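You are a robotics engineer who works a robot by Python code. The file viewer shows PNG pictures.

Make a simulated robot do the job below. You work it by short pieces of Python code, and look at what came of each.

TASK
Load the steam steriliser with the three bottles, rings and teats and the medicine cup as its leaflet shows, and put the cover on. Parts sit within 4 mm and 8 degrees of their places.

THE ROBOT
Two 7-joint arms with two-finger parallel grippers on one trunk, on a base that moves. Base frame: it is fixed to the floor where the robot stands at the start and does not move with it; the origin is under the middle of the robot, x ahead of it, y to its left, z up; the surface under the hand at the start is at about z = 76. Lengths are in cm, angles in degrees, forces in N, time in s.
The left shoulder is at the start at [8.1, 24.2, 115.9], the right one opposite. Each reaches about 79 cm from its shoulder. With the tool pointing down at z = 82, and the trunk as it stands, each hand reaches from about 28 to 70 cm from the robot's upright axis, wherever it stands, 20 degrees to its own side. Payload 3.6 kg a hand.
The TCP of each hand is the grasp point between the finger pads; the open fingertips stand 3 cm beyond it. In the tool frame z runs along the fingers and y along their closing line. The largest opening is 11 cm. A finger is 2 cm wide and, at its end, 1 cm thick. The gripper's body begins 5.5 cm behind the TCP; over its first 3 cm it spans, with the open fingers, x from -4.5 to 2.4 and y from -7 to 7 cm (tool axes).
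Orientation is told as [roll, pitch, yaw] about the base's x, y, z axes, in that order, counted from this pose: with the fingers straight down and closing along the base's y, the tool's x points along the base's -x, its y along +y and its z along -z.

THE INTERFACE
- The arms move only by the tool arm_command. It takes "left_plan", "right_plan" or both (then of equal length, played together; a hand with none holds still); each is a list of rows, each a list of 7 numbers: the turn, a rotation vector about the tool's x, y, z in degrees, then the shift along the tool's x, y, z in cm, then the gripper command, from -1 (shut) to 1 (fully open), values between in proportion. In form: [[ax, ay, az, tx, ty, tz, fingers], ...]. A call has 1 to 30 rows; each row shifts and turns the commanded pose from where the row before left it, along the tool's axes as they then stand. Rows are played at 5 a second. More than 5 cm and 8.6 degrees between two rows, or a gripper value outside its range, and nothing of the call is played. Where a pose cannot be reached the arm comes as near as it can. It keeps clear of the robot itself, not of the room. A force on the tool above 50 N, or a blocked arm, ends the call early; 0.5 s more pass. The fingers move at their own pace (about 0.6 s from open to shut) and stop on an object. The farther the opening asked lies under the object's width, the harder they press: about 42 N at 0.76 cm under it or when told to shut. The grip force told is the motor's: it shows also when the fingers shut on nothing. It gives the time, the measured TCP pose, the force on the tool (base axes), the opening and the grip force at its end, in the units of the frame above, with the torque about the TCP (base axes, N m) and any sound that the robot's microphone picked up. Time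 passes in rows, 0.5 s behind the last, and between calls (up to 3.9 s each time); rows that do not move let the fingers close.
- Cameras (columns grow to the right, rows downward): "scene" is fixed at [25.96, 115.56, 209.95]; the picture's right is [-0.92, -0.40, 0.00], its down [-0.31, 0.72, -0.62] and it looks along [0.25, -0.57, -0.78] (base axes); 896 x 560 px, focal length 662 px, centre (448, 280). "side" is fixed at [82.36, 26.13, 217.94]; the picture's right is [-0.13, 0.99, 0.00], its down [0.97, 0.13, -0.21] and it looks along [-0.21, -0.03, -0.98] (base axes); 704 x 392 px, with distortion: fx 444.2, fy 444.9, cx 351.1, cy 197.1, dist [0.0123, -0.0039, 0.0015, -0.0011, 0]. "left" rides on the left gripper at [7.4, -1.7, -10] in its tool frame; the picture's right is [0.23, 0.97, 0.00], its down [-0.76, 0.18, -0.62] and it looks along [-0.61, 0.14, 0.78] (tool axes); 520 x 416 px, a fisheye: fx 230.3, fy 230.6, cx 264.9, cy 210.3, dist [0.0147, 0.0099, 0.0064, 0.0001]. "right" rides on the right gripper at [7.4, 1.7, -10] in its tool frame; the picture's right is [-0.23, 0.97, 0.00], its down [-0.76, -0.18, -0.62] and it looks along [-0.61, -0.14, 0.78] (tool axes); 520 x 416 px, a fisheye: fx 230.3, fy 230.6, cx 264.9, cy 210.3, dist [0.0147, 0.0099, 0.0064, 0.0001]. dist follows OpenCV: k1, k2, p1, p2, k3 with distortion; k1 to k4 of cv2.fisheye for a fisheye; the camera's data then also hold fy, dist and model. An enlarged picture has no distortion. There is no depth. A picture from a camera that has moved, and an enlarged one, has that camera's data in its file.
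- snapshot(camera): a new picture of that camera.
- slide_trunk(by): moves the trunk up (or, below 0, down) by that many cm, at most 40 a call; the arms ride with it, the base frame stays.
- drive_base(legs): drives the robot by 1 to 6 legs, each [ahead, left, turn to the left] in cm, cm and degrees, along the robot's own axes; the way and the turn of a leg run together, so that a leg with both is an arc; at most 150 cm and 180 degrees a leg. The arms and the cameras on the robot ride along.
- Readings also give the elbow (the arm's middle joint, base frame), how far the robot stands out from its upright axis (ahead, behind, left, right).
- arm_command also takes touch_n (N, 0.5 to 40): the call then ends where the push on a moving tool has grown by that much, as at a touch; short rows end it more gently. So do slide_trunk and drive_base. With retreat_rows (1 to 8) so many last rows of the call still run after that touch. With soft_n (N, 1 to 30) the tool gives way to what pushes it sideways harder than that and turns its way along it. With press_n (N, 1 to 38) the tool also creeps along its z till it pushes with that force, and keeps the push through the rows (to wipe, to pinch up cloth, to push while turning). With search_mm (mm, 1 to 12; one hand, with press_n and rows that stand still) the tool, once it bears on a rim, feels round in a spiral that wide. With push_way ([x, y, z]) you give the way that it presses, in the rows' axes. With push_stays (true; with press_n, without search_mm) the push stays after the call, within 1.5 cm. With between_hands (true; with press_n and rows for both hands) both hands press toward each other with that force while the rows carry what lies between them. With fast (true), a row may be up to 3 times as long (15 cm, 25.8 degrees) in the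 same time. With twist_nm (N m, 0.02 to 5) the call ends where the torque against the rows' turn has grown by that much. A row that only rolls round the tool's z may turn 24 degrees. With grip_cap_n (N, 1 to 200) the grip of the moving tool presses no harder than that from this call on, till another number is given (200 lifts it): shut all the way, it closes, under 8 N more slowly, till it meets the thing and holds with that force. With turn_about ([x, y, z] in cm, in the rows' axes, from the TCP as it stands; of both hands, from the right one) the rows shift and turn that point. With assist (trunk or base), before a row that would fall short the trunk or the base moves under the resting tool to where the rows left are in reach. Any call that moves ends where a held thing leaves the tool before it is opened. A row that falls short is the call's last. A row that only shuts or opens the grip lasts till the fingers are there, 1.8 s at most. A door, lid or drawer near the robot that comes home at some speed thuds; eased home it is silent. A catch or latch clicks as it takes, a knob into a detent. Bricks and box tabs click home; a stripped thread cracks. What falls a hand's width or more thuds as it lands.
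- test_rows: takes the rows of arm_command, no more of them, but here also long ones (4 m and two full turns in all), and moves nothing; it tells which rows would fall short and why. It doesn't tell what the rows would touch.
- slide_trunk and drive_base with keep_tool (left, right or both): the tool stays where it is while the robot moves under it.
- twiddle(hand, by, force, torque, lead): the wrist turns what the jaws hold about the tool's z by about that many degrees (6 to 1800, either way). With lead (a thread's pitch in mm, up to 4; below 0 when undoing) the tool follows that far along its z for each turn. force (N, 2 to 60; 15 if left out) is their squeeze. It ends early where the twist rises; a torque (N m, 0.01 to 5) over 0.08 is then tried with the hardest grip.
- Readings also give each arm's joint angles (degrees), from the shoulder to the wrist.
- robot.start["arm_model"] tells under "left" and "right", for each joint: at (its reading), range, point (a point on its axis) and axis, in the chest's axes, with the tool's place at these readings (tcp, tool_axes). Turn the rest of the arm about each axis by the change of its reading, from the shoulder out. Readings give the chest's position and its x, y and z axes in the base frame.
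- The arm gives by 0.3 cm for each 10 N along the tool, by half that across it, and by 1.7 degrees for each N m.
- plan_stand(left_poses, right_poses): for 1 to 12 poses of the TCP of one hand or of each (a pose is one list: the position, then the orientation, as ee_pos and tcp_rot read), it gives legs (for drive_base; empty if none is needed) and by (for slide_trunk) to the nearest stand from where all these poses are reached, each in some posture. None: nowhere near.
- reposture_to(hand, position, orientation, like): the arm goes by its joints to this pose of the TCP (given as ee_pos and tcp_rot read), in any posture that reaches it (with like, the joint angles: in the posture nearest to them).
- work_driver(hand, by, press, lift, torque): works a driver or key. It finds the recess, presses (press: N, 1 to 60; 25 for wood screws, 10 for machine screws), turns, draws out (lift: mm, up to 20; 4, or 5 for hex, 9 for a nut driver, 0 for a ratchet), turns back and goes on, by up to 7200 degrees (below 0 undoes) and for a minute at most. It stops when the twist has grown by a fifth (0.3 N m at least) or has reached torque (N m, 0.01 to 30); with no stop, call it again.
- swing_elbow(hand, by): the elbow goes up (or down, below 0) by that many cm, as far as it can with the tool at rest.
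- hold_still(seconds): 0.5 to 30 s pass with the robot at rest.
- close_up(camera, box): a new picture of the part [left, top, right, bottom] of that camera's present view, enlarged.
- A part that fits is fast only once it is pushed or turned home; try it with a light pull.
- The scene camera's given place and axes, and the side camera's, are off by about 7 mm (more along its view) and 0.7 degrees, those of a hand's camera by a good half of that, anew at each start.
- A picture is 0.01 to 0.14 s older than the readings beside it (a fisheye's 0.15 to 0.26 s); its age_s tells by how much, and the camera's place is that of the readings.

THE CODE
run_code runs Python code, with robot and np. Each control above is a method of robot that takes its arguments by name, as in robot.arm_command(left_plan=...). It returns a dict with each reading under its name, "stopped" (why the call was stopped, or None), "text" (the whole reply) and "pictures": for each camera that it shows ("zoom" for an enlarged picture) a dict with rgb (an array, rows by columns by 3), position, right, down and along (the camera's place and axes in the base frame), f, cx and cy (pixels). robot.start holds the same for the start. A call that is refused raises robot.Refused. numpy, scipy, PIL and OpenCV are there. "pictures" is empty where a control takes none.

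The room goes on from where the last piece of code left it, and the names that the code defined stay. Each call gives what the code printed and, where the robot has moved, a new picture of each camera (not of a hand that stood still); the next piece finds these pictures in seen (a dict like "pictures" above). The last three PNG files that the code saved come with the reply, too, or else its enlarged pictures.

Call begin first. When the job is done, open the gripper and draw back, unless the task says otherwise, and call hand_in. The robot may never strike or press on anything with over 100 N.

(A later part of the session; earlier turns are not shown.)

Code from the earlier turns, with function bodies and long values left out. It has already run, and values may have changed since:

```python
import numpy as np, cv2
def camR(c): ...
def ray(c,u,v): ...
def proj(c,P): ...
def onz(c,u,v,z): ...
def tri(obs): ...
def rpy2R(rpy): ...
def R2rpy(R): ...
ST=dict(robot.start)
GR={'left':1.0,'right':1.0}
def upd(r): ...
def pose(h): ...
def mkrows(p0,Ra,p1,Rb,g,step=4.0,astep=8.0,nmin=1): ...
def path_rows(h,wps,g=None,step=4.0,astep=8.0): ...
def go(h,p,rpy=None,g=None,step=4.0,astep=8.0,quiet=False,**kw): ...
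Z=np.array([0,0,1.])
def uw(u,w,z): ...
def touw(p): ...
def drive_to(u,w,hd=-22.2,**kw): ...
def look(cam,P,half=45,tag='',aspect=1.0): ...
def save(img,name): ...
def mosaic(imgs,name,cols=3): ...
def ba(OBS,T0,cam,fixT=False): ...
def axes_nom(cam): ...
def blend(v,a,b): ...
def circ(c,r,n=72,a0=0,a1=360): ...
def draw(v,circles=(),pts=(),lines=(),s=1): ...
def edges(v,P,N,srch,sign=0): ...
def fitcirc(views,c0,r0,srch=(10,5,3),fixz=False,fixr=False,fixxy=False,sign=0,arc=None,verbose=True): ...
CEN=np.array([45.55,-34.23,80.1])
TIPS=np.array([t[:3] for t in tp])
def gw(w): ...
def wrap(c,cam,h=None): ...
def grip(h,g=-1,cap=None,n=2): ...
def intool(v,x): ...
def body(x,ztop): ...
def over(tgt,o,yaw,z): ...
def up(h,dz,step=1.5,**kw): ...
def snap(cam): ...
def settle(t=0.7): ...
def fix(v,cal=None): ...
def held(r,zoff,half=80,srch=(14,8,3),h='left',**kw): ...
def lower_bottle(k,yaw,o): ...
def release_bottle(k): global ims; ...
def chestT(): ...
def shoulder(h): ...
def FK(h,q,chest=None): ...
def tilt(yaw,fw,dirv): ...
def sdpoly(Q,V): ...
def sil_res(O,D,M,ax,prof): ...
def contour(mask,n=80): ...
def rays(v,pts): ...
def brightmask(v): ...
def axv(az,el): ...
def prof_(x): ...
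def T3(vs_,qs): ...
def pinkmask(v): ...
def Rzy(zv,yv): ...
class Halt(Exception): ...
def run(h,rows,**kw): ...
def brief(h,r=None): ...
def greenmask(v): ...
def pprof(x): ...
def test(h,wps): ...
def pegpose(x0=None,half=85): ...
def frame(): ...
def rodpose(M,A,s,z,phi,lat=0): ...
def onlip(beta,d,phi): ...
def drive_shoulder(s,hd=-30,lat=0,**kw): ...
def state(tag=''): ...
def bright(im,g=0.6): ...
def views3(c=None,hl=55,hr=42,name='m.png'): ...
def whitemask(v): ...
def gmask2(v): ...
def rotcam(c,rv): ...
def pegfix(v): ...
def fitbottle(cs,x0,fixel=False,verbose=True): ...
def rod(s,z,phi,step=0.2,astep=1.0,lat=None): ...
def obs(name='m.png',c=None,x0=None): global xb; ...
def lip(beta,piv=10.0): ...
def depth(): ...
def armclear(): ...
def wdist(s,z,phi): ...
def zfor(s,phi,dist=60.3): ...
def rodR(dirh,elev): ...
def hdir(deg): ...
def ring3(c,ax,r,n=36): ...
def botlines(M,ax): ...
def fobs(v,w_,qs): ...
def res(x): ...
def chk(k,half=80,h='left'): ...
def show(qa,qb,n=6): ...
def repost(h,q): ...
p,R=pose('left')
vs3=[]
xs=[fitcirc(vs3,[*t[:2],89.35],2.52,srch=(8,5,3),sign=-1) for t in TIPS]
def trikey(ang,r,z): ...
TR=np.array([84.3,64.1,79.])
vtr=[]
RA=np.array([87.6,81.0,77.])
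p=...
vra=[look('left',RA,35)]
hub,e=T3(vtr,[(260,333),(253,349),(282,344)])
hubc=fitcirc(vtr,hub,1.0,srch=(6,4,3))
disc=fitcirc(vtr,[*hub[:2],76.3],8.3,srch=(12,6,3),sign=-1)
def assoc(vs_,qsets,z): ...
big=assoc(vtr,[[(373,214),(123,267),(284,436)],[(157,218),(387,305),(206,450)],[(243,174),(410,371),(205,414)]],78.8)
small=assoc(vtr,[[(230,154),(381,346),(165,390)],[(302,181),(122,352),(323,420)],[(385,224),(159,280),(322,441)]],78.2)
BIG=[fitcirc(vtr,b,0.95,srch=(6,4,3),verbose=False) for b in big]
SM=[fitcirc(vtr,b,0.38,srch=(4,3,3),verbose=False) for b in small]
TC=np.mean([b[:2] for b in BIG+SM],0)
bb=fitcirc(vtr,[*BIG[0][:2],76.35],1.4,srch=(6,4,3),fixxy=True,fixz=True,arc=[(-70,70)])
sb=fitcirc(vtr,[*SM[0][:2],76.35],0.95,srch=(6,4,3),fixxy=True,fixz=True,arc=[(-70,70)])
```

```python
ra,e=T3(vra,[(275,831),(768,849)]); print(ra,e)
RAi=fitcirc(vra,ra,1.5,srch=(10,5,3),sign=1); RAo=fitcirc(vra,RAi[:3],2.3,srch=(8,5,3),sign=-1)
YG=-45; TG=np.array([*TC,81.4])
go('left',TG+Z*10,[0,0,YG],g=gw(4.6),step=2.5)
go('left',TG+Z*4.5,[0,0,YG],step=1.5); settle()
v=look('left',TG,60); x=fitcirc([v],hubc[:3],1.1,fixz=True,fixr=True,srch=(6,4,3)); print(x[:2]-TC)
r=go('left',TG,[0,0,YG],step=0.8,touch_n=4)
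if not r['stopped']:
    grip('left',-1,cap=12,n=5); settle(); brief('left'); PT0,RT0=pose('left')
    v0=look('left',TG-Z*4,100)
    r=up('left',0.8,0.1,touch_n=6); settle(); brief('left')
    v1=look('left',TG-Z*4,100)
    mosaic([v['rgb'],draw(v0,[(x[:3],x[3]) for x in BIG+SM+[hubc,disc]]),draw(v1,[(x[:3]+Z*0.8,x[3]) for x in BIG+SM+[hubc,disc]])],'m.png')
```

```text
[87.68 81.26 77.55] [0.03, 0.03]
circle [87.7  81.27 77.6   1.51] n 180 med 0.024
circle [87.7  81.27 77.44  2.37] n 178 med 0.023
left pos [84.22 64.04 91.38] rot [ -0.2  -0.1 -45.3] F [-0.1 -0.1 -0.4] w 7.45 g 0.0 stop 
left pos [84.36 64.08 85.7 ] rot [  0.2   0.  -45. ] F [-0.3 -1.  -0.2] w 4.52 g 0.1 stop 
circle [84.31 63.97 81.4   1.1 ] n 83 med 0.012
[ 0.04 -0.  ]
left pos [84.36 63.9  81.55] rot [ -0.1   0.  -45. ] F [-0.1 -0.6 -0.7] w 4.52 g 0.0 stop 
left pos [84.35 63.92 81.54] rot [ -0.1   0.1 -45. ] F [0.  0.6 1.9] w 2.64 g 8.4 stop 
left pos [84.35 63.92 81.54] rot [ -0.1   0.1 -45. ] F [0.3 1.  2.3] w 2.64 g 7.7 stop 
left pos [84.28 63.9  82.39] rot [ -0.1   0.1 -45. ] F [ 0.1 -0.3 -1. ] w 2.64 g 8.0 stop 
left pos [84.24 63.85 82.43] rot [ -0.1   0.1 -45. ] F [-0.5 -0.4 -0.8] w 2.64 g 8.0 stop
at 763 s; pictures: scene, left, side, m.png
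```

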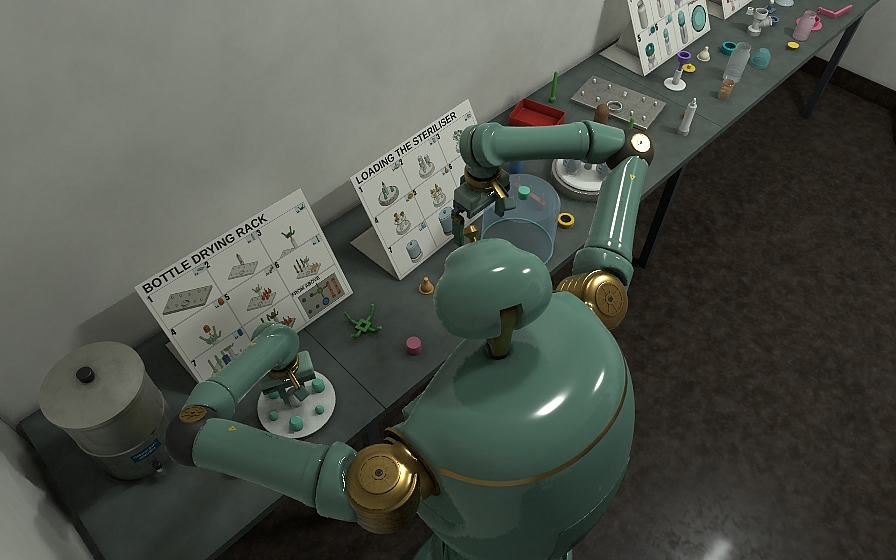

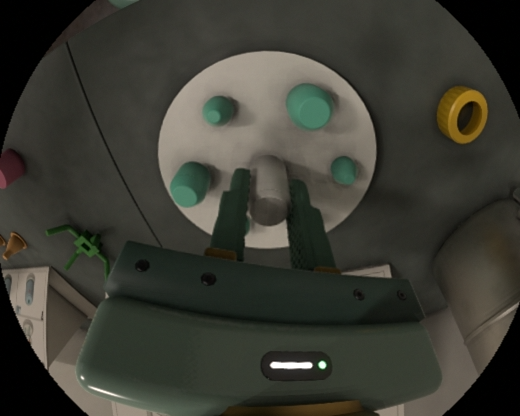

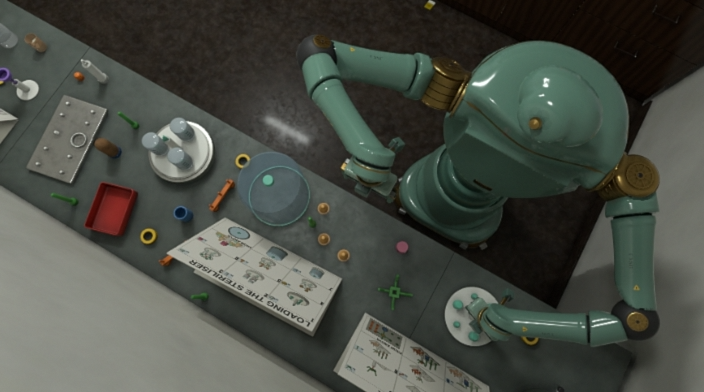

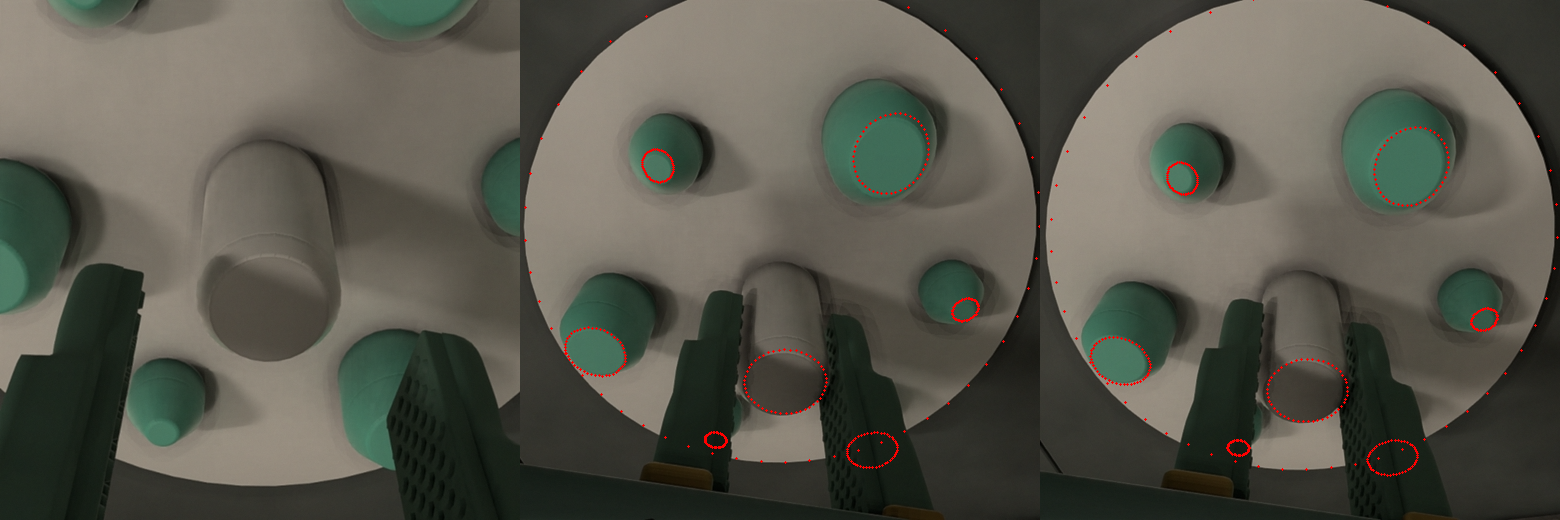

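```python
grip('left',-1,cap=17,n=3); w0=ST['left_width']
up('left',8,0.8); go('left',uw(52,88,111),[0,0,YG],step=1.2)
drive_to(4,20,touch_n=10); brief('left'); drive_to(4,-26,touch_n=10); settle(); brief('left')
YP=YG+35.3
go('left',[*CEN[:2],108],[0,0,YP],step=1.0,astep=3)
go('left',[*CEN[:2],100.5],[0,0,YP],step=0.8,touch_n=4); settle()
def tray_in_hand():
    p,R=pose('left'); v=look('left',p+R@np.array([1.5,0,4]),105); v['rel']=True
    X=lambda q:p+R@(RT0.T@(q-PT0))
    out=[];ref=[]
    for b in (BIG[0],BIG[1],SM[0],SM[1]):
        c0=np.array([*b[:2],79.3 if b[3]>0.6 else 78.35]); x=fitcirc([v],X(c0),b[3],fixz=True,fixr=True,srch=(8,4,3),verbose=False); out.append(x); ref.append(b[:2]-TC)
    Pm=np.array([x[:2] for x in out]); Pr=np.array(ref); a=Pr-Pr.mean(0); b=Pm-Pm.mean(0)
    th=np.arctan2((a[:,0]*b[:,1]-a[:,1]*b[:,0]).sum(),(a*b).sum()); R2=np.array([[np.cos(th),-np.sin(th)],[np.sin(th),np.cos(th)]]); c=Pm.mean(0)-R2@Pr.mean(0)
    hb=fitcirc([v],X(hubc[:3]),1.1,fixz=True,fixr=True,srch=(6,4,3),verbose=False); dc=fitcirc([v],X(disc[:3]),8.59,fixr=True,srch=(8,4,3),sign=-1,verbose=False)
    print('peg angle',(np.degrees(th)+2.7).round(2),'centre off',c-CEN[:2],'hub off',hb[:2]-CEN[:2],'disc',dc[:2]-CEN[:2],dc[2].round(2),'exp z',X(disc[:3])[2].round(2),'res',np.abs(Pm-(Pr@R2.T+c)).max().round(2))
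    save(draw(v,[(x[:3],x[3]) for x in out+[hb,dc]]),'m.png'); return np.degrees(th)+2.7,c,dc
ang,c_,dc=tray_in_hand()
```

```text
left pos [84.25 63.92 82.44] rot [  0.    0.2 -45. ] F [-0.6  0.2 -1.1] w 2.62 g 16.1 stop 
left pos [84.35 64.02 90.37] rot [  0.    0.1 -45. ] F [ 1.2 -0.2 -0.7] w 2.62 g 16.0 stop 
left pos [ 81.46  61.81 111.17] rot [ -0.2  -0.2 -45. ] F [-0.7 -0.5 -2.2] w 2.62 g 16.2 stop 
base [ 3.88 20.92] -22.2 None
left pos [ 61.16  13.12 111.01] rot [ -0.3  -0.3 -44.8] F [-0.5  0.7 -1.4] w 2.62 g 15.7 stop 
base [  4.24 -25.83] -21.8 None
left pos [ 43.79 -30.08 111.1 ] rot [ -0.3  -0.3 -44.7] F [ 0.4 -1.  -1.5] w 2.62 g 15.9 stop 
left pos [ 45.58 -34.2  108.  ] rot [-0.1  0.2 -9.7] F [ 0.6 -0.5 -1.1] w 2.62 g 15.9 stop 
left pos [ 45.58 -34.23 100.35] rot [ 0.4 -0.2 -9.3] F [-0.2  0.5 -1.3] w 2.62 g 15.6 stop 
peg angle 38.49 centre off [-0.23  0.  ] hub off [-0.18 -0.03] disc [-0.16  0.06] 95.35 exp z 95.32 res 0.04
at 798 s; pictures: scene, right, left, side, m.png
```

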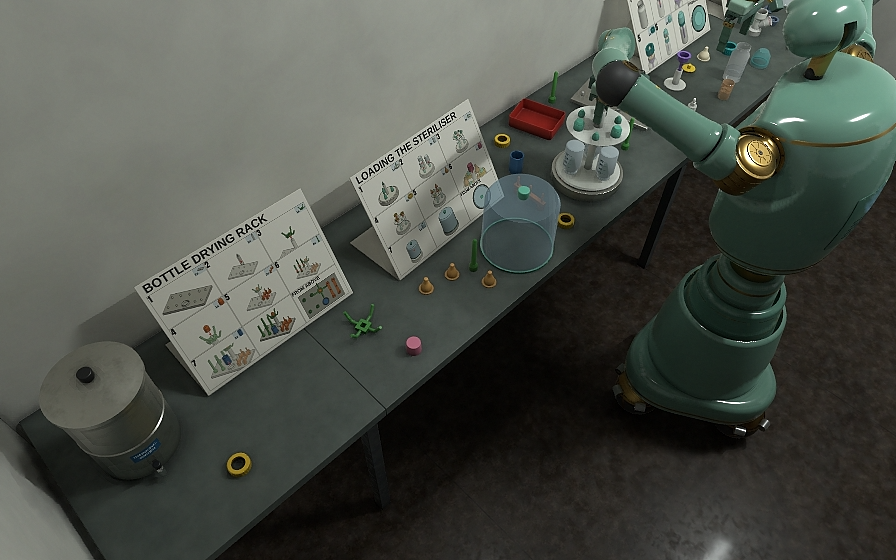

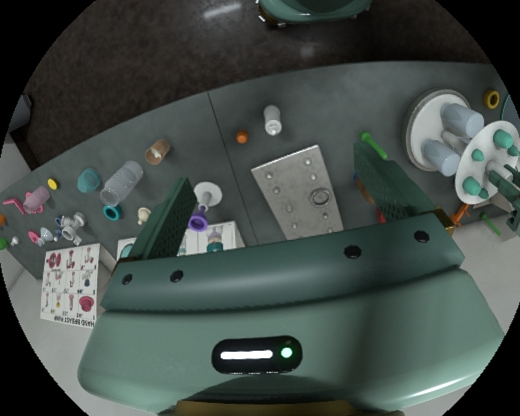

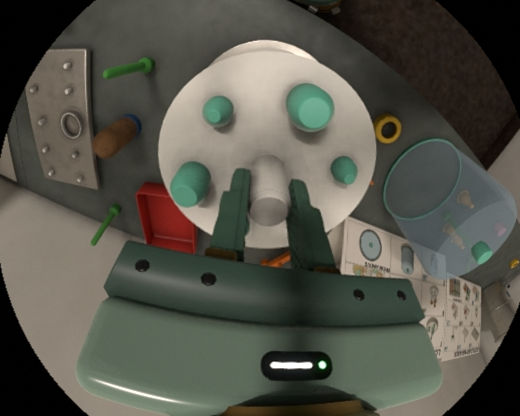

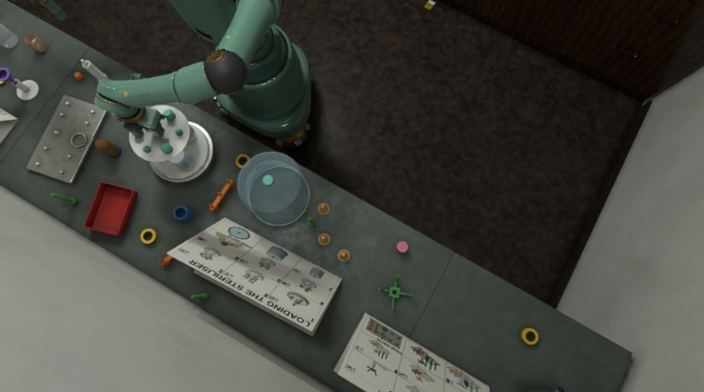

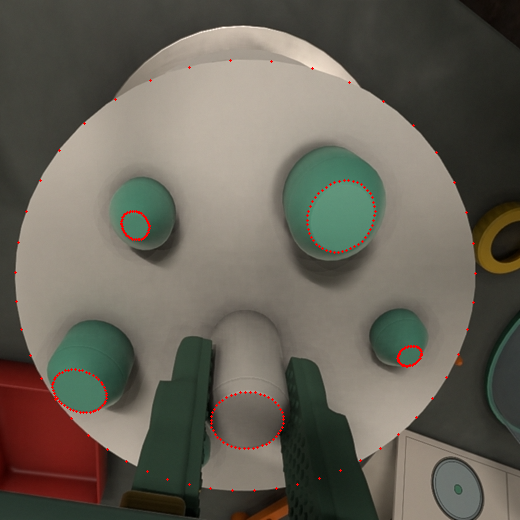

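```python
p,R=pose('left'); txy=p[:2]+np.array([0.18,-0.02]); YP=-9.75
r=go('left',[*txy,99.0],[0,0,YP],step=0.3,touch_n=3); settle(); ang,c_,dc=tray_in_hand()
if not r['stopped']:
    r=go('left',[*txy,95.5],[0,0,YP],step=0.125,touch_n=3); settle(); brief('left'); ang,c_,dc=tray_in_hand()
s_=look('scene',CEN+Z*9,35,aspect=1.6); save(s_['rgb'],'s.png')
```

```text
left pos [ 45.81 -34.29  98.99] rot [-0.3  0.  -9.8] F [-1.1 -0.8 -0.8] w 2.62 g 15.6 stop 
peg angle 37.97 centre off [ 0.19 -0.05] hub off [ 0.26 -0.05] disc [ 0.25 -0.09] 93.91 exp z 93.89 res 0.04
left pos [ 45.61 -34.31  96.71] rot [-0.4 -0.1 -9.8] F [ 1.1  0.9 -1.7] w 2.62 g 16.1 stop stopped in row 20 (left hand): the force on the tool changed by as much as was asked; the 
left pos [ 45.61 -34.31  96.71] rot [-0.4 -0.1 -9.8] F [ 2.   1.6 -2.4] w 2.62 g 16.1 stop 
peg angle 37.95 centre off [-0.01 -0.1 ] hub off [ 0.06 -0.09] disc [ 0.05 -0.13] 91.59 exp z 91.58 res 0.04
at 805 s; pictures: scene, left, side, m.png, s.png
```

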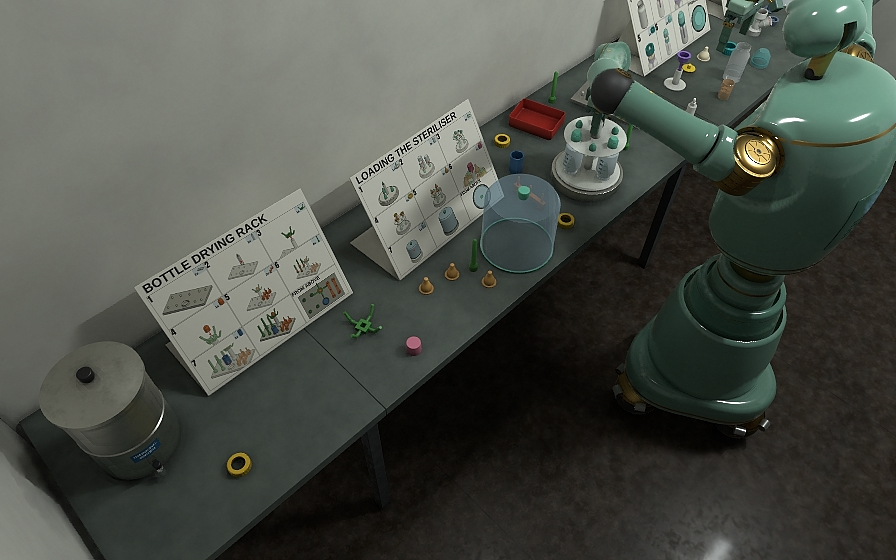

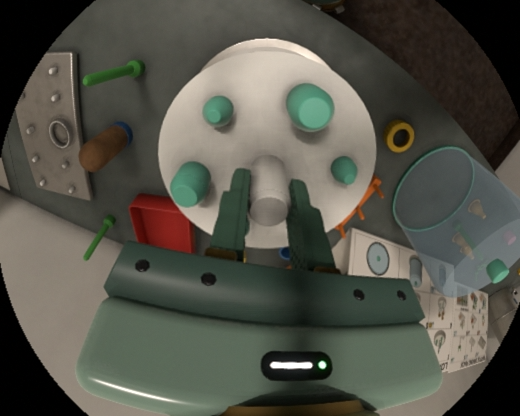

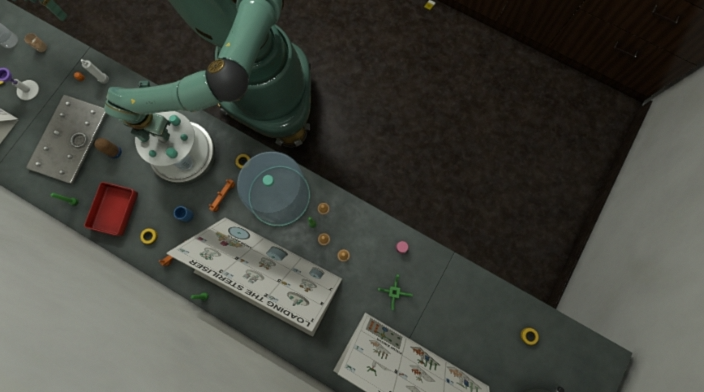

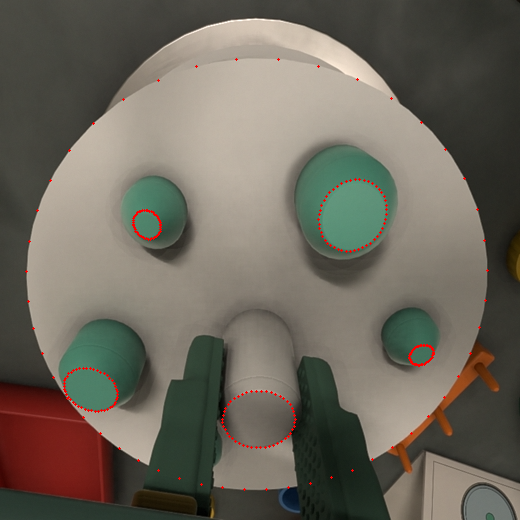

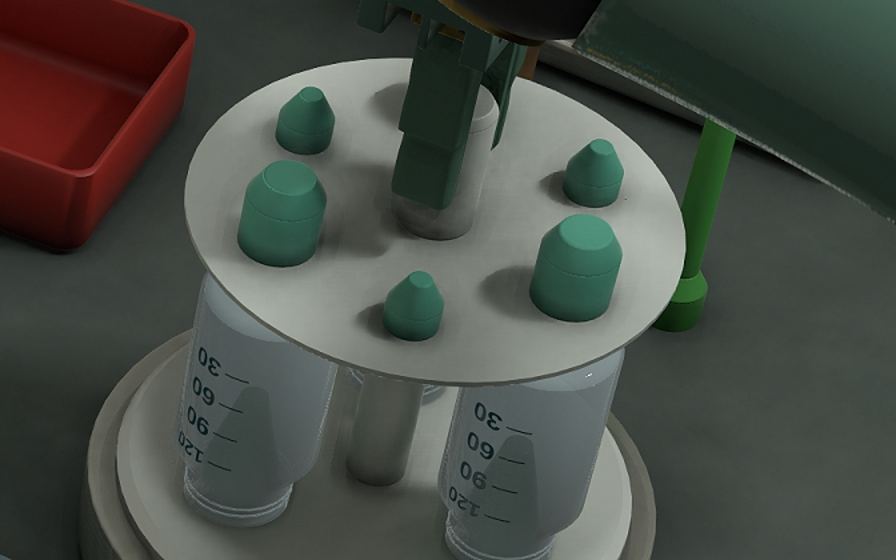

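```python
def rel(h,d,n,**kw):
    p,R=pose(h); t=R.T@np.array(d,float)/n; r=run(h,[[0,0,0,*map(float,t),GR[h]]]*n,**kw); brief(h,r); return r
rel('left',[0.06,0.06,0],1); settle(); brief('left')
r=rel('left',[0,0,-1.2],12,touch_n=6); settle(); brief('left'); ang,c_,dc=tray_in_hand()
```

```text
left pos [ 45.61 -34.27  96.74] rot [-0.5 -0.1 -9.9] F [ 0.3  0.2 -1.4] w 2.62 g 16.6 stop 
left pos [ 45.65 -34.3   96.75] rot [-0.4 -0.1 -9.9] F [ 0.1  0.2 -1.6] w 2.62 g 16.5 stop 
left pos [ 45.55 -34.29  96.16] rot [-0.1  0.2 -9.8] F [-0.8 -0.2 -2.1] w 2.62 g 16.1 stop stopped in row 11 (left hand): the force on the tool changed by as much as was asked; the 
left pos [ 45.66 -34.21  96.23] rot [-0.1  0.1 -9.8] F [ 1.5 -0.3 -1.7] w 2.62 g 16.3 stop 
peg angle 37.96 centre off [0.03 0.02] hub off [0.11 0.02] disc [0.08 0.03] 91.11 exp z 91.1 res 0.04
at 810 s; pictures: scene, left, side, m.png
```

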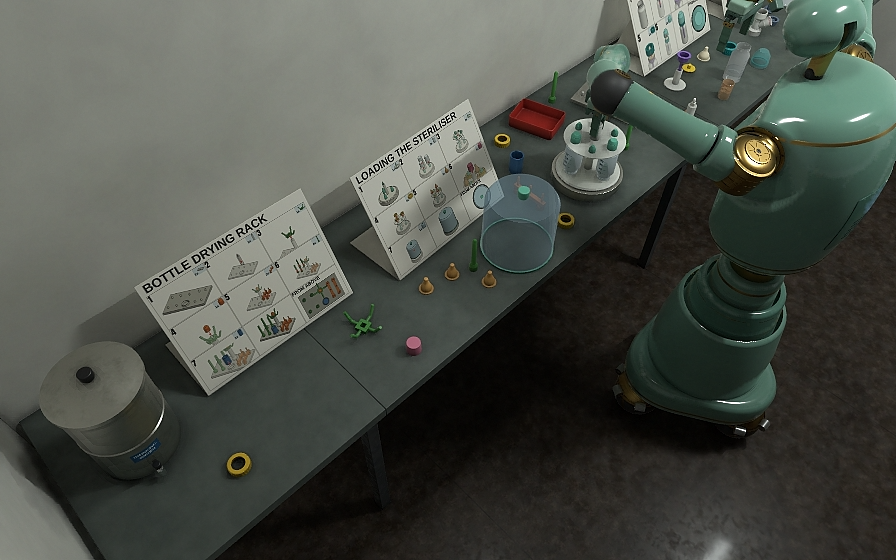

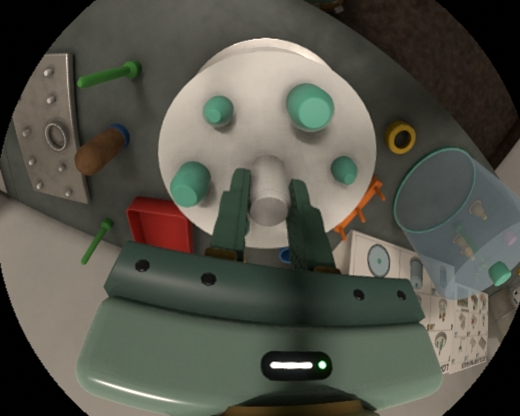

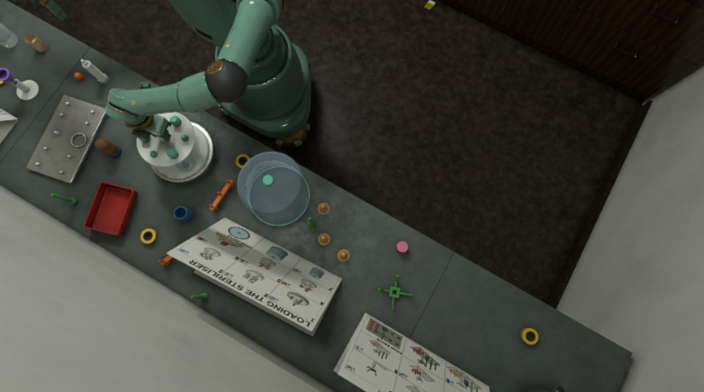

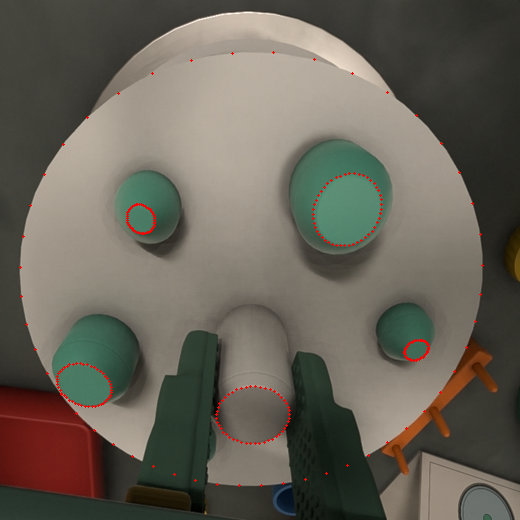

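```python
r=run('left',[[0,0,0,0,0,0,-1]]*6,press_n=8,ok=True); brief('left',r); settle(); brief('left')
grip('left',gw(3.4),n=2); grip('left',gw(4.8),n=2); settle()
v0=look('left',CEN+Z*12,100)
up('left',1.5,0.3); settle(); v1=look('left',CEN+Z*12,100)
d1=fitcirc([v1],[*CEN[:2],91.0],8.59,fixr=True,srch=(10,5,3),sign=-1)
if abs(d1[2]-91)<0.5:
    up('left',6,1); vt2=[]
    for y in (-22,-112,38):
        go('left',[*CEN[:2],106],[0,0,y],quiet=True); settle(); vt2.append(look('left',CEN+Z*12,90))
    def pegxy(a): return CEN[:2]+5.8*np.array([np.cos(np.radians(a)),np.sin(np.radians(a))])
    DS=fitcirc(vt2,[*CEN[:2],91.0],8.59,srch=(8,4,3),sign=-1); HB=fitcirc(vt2,[*CEN[:2],96.0],1.1,srch=(6,4,3))
    BG=[fitcirc(vt2,[*pegxy(a),93.9],0.9,srch=(6,4,3)) for a in (38,158,278)]; SG=[fitcirc(vt2,[*pegxy(a),92.95],0.4,srch=(5,3,3)) for a in (98,218,338)]
    print([np.degrees(np.arctan2(*(b[:2]-DS[:2])[::-1])).round(1) for b in BG+SG])
    mosaic([draw(v,[(x[:3],x[3]) for x in BG+SG+[HB,DS]]) for v in vt2],'m.png')
```

```text
left pos [ 45.68 -34.22  96.22] rot [-0.2  0.1 -9.7] F [-0.4  0.7  5.2] w 2.62 g 16.0 stop 
left pos [ 45.68 -34.22  96.22] rot [-0.2  0.1 -9.7] F [0.3 0.3 5.9] w 2.62 g 15.8 stop 
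left pos [ 45.64 -34.13  95.99] rot [-0.1  0.2 -9.8] F [-0.5 -0.1  0.3] w 3.44 g 0.0 stop 
left pos [ 45.68 -34.25  96.07] rot [-0.1  0.2 -9.8] F [-0.7  0.  -0.5] w 4.81 g 0.1 stop 
left pos [ 45.5  -34.17  97.25] rot [-0.1  0.2 -9.8] F [ 0.  -0.4 -0.2] w 4.81 g 0.0 stop 
circle [ 45.56 -34.27  90.98   8.59] n 73 med 0.001
left pos [ 45.5  -34.27 103.3 ] rot [-0.1  0.2 -9.8] F [ 0.1 -0.5  0.1] w 4.81 g 0.1 stop 
circle [ 45.59 -34.18  90.95   8.61] n 247 med 0.016
circle [ 45.54 -34.22  96.03   1.12] n 259 med 0.019
circle [ 50.2  -30.65  93.78   0.93] n 226 med 0.025
circle [ 40.2  -32.    93.78   0.91] n 249 med 0.013
circle [ 46.33 -39.95  93.86   0.93] n 253 med 0.027
circle [ 44.8  -28.43  92.84   0.41] n 261 med 0.022
circle [ 40.95 -37.75  93.03   0.41] n 236 med 0.019
circle [ 50.94 -36.4   92.9    0.42] n 252 med 0.025
[np.float64(37.5), np.float64(158.0), np.float64(-82.7), np.float64(97.8), np.float64(-142.5), np.float64(-22.5)]
at 829 s; pictures: scene, left, side, m.png
```

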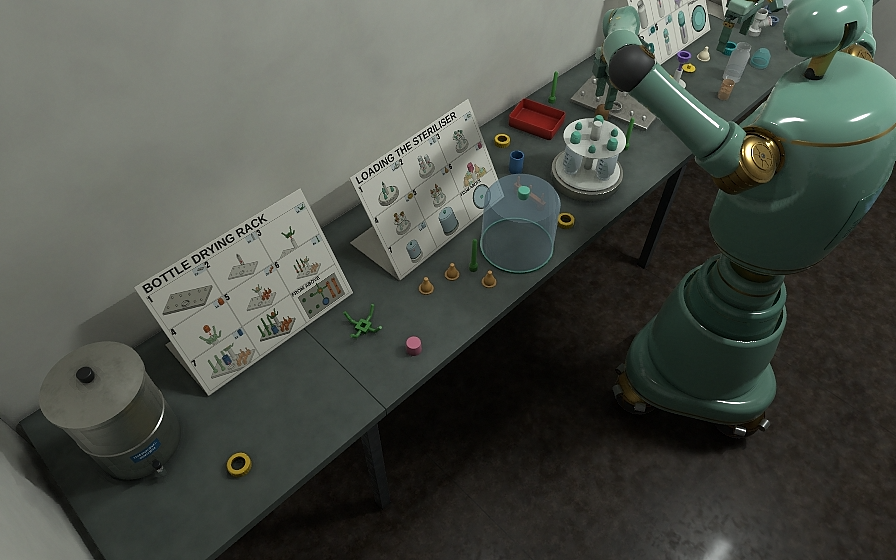

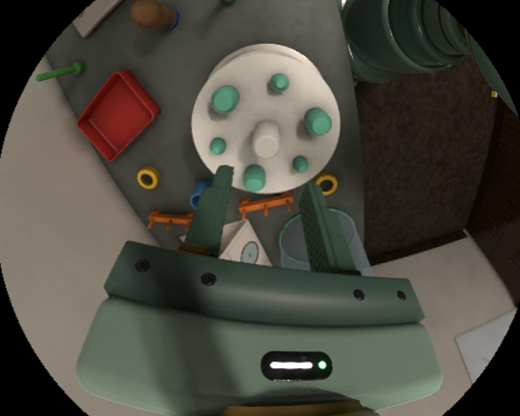

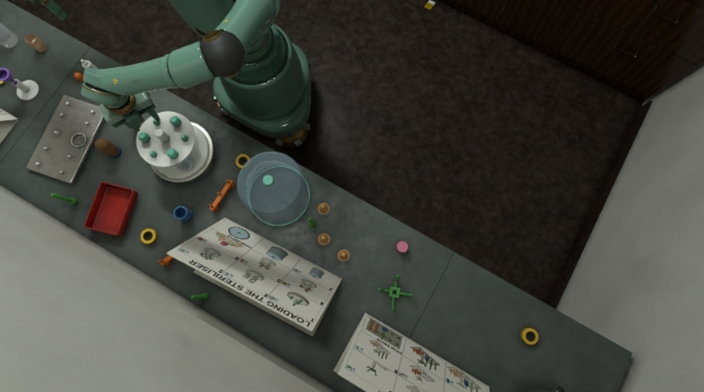

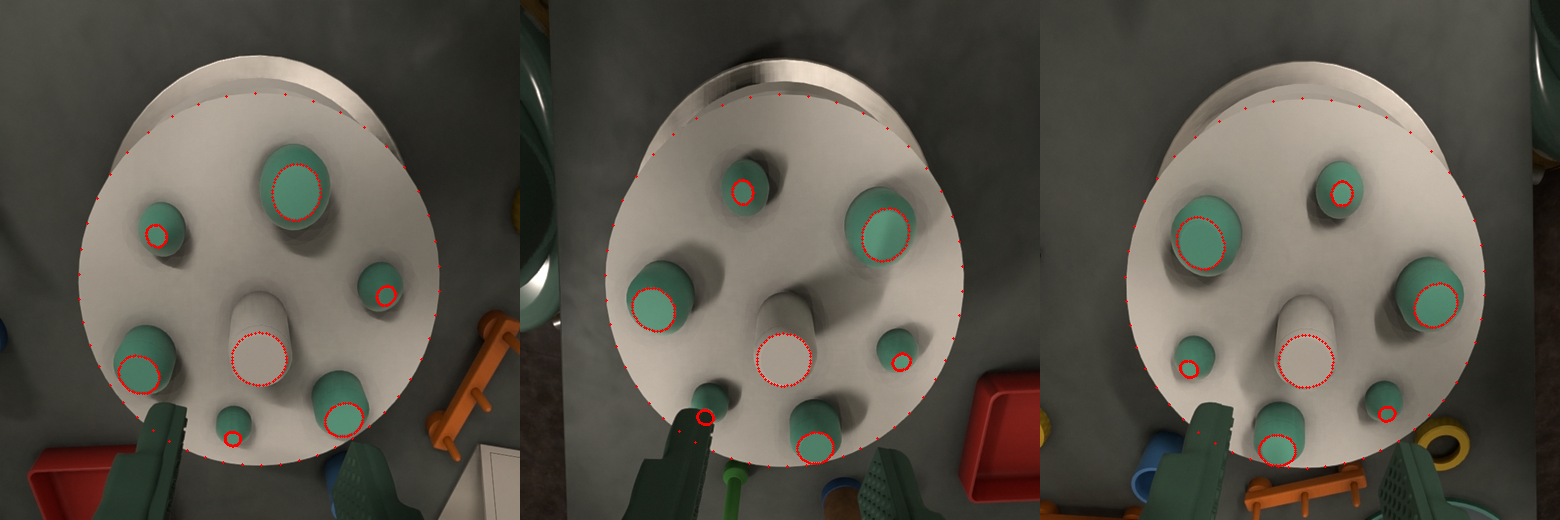

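```python
go('left',uw(50,-8,110),[0,0,-22],g=gw(6.4),quiet=True)
drive_to(17,-28); settle(); print(ST['stands out'],touw(shoulder('left')))
RB=np.array([45.6,-14.0,77.]); RC=np.array([73.7,-38.5,77.]); CV=np.array([55.2,-0.8,94.])
vrb=[];vcv=[];vrc=[]
for p,y in (((56,6,108),-22),((54,8,108),50),((56,12,110),-100)):
    go('left',uw(*p),[0,0,y],quiet=True); settle(); vrb.append(look('left',RB,30)); vcv.append(look('left',CV-Z*5,100))
for p,y in (((70,-8,104),-22),((72,-10,104),-100),((72,-12,104),30)):
    if not test('left',[(uw(*p),[0,0,y])]): continue
    go('left',uw(*p),[0,0,y],quiet=True); settle(); vrc.append(look('left',RC,30))
mosaic([a['rgb'] for a in vrb+vcv+vrc],'m.png')
```

```text
base [ 17.07 -28.51] -22.4 None
[51.3, 28.5, 49.1, 57.4] [ 25.1   -3.91 116.48]
every row is in reach
every row is in reach
every row is in reach
at 855 s; pictures: scene, right, left, side, m.png
```

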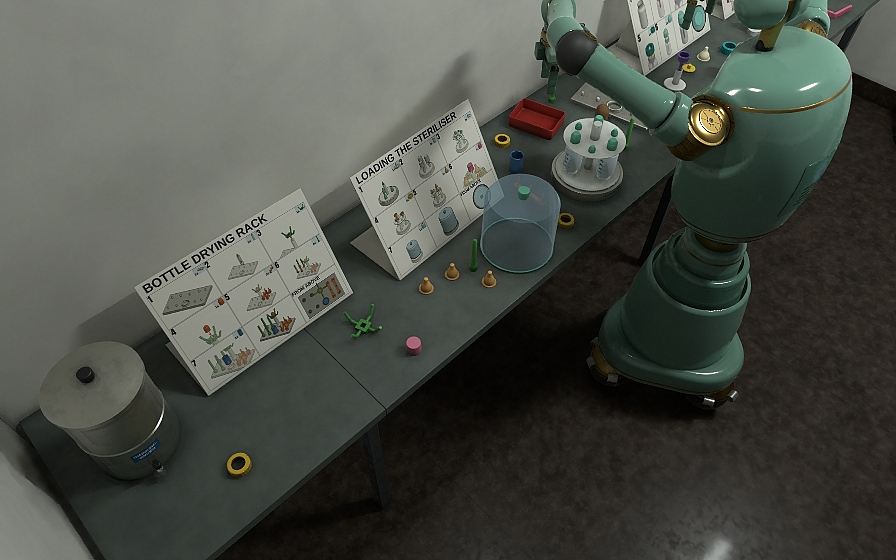

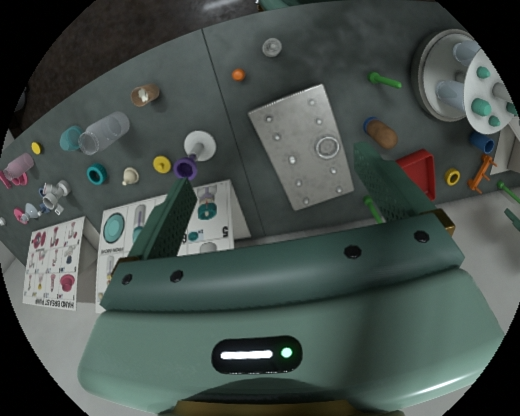

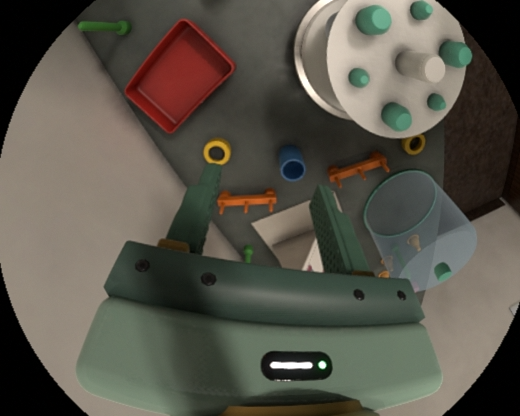

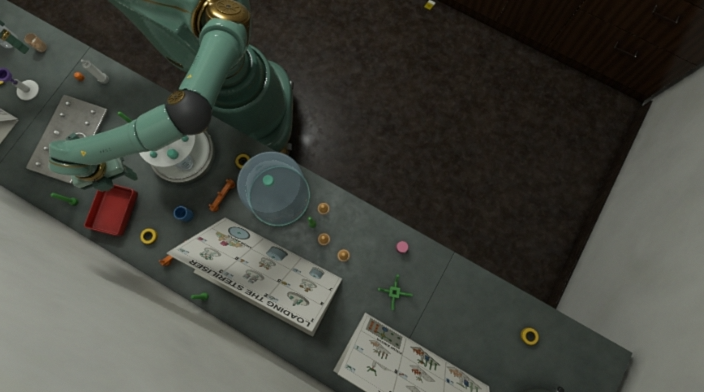

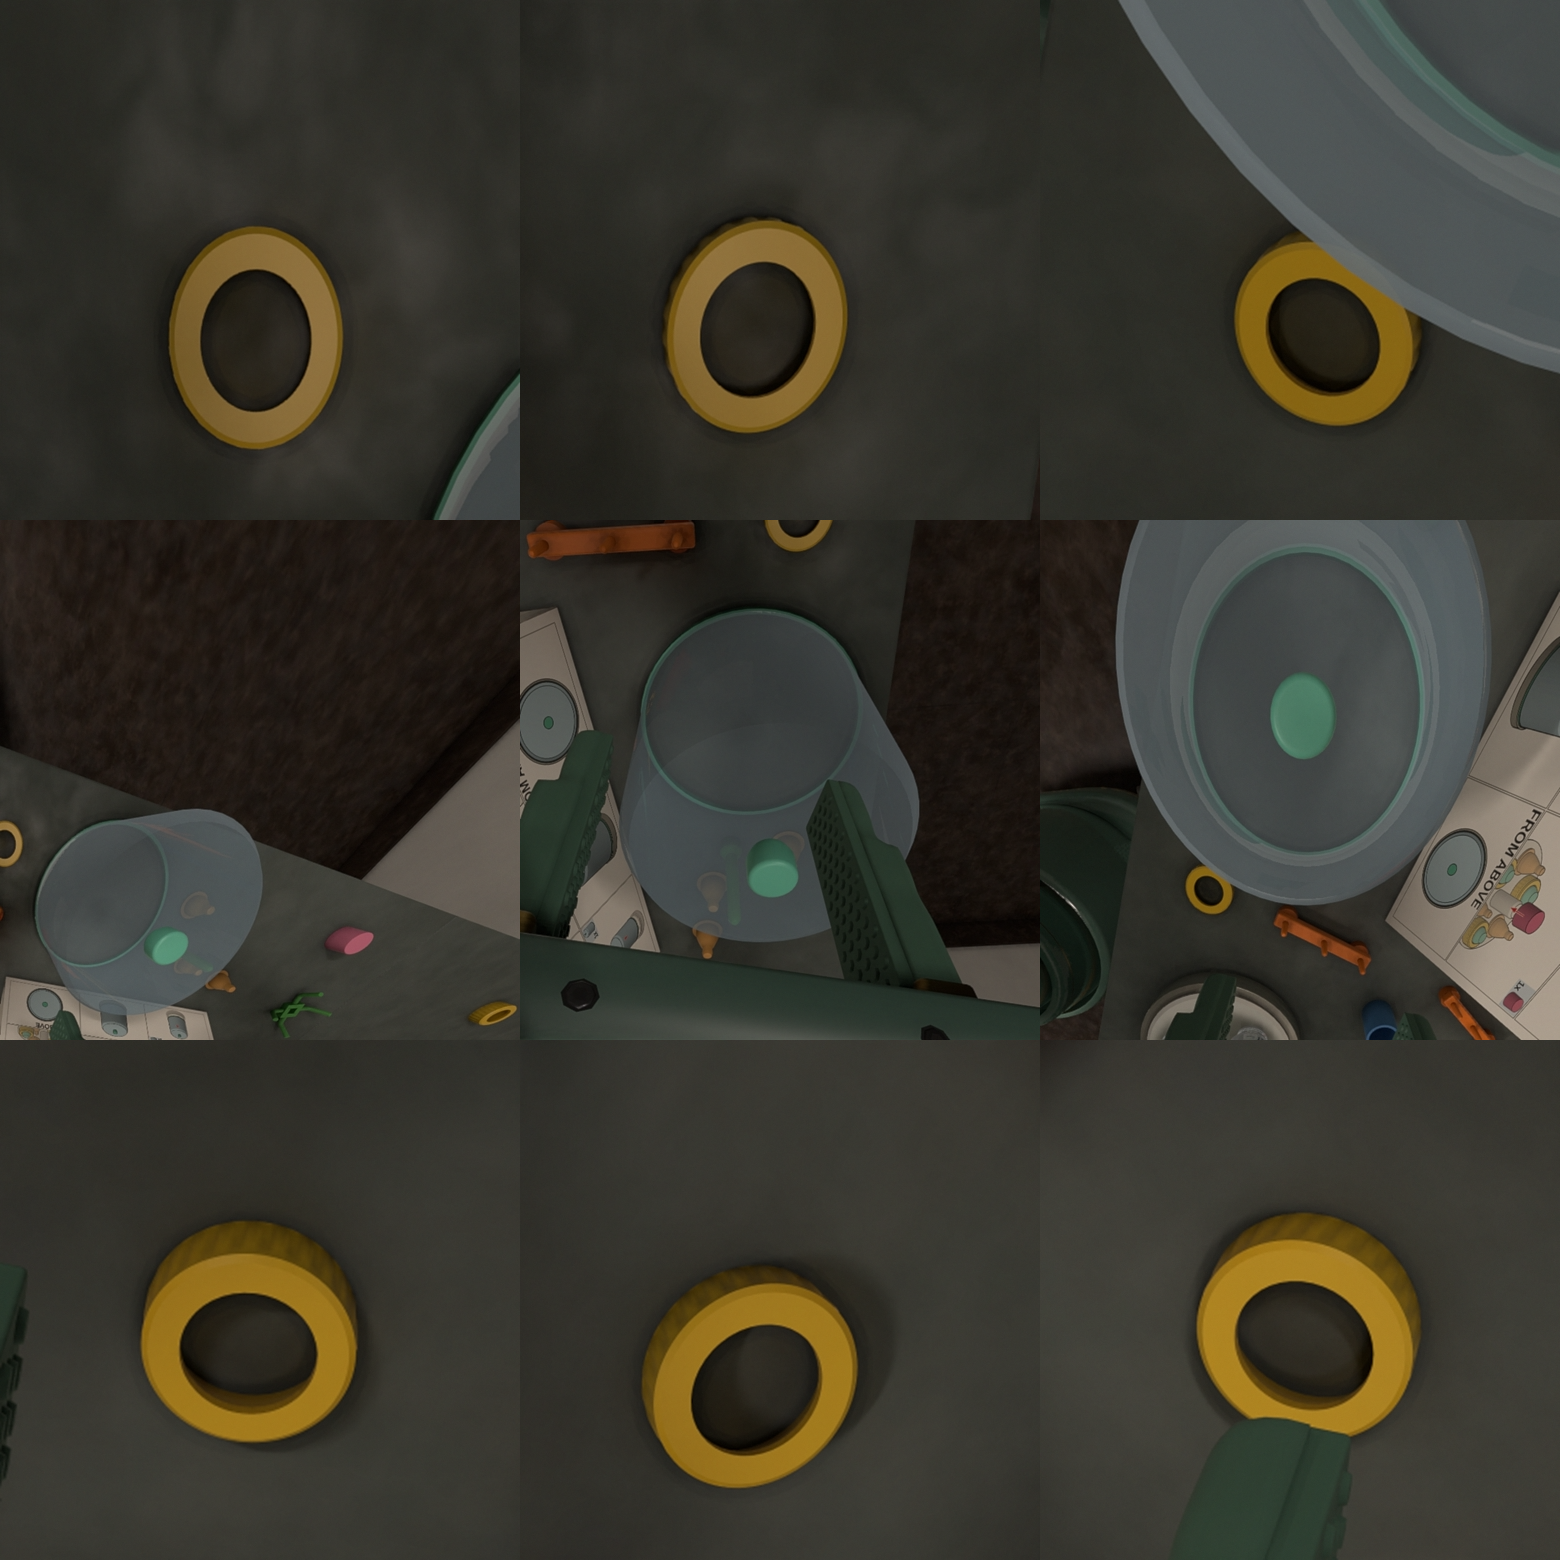

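```python
rb,e=T3(vrb,[(256,341),(757,331),(1323,337)]); print(rb,e); RBi=fitcirc(vrb,[*rb[:2],77.6],1.5,srch=(10,5,3),sign=1,fixz=True)
rc,e=T3(vrc,[(248,1353),(756,1389),(1304,1345)]); print(rc,e); RCi=fitcirc(vrc,[*rc[:2],77.6],1.5,srch=(10,5,3),sign=1,fixz=True)
kn,e=T3(vcv,[(167,947),(773,876),(1303,716)]); print('knob',kn,e)
rim=fitcirc(vcv[1:],[*kn[:2],76.4],9.6,srch=(14,6,3)); top=fitcirc(vcv,[*kn[:2],93.5],9.6,srch=(14,8,3),sign=-1)
print(touw(RBi[:3]),touw(RCi[:3]),touw(kn))
vf=wrap(seen['left'],'left')
print('blue cup',touw(onz(fix(vf),293,169,82)),'orange2',touw(onz(fix(vf),222,205,80)),touw(onz(fix(vf),275,203,80)),'red',touw(onz(fix(vf),172,132,79.5)),touw(onz(fix(vf),235,68,79.5)),'leaflet foot',touw(onz(fix(vf),252,221,76)))
mosaic([draw(v,[(rim[:3],rim[3]),(top[:3],top[3]),(kn,1.3)]) for v in vcv],'m.png')
for y in (-22,-50,-82): test('left',[([*RCi[:2],95],[0,0,y]),([*RCi[:2],79.3],[0,0,y])])
```

```text
[ 45.73 -14.17  77.62] [0.02, 0.01, 0.01]
circle [ 45.73 -14.19  77.6    1.51] n 269 med 0.013
[ 73.8  -38.97  77.36] [0.08, 0.12, 0.09]
circle [ 73.65 -38.95  77.6    1.51] n 203 med 0.027
knob [55.16 -0.81 96.32] [0.09, 0.08, 0.02]
circle [55.16 -0.77 76.66  9.44] n 159 med 0.004
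circle [55.16 -0.85 93.61  9.19] n 148 med 0.027
[47.7   4.14 77.6 ] [82.91 -8.24 77.6 ] [51.37 20.09 96.32]
blue cup [71.55 -2.19 82.  ] orange2 [86.46  0.47 80.  ] [77.27  4.22 80.  ] red [ 86.79 -15.69  79.5 ] [ 73.08 -19.65  79.5 ] leaflet foot [84.8   9.47 76.  ]
left hand would fall short: row 2 (row 2: the arm is stretched; short by 1.0 cm and 0.0 degrees; the last pose is in reach with the trunk moved by -10.0 cm; with assist the robot looks for a place from which the rows are in reach)
left hand would fall short: row 2 (row 2: the arm is stretched; short by 1.0 cm and 0.0 degrees; the last pose is in reach with the trunk moved by -10.0 cm; with assist the robot looks for a place from which the rows are in reach)
every row is in reach
at 855 s; pictures: scene, side, m.png
```

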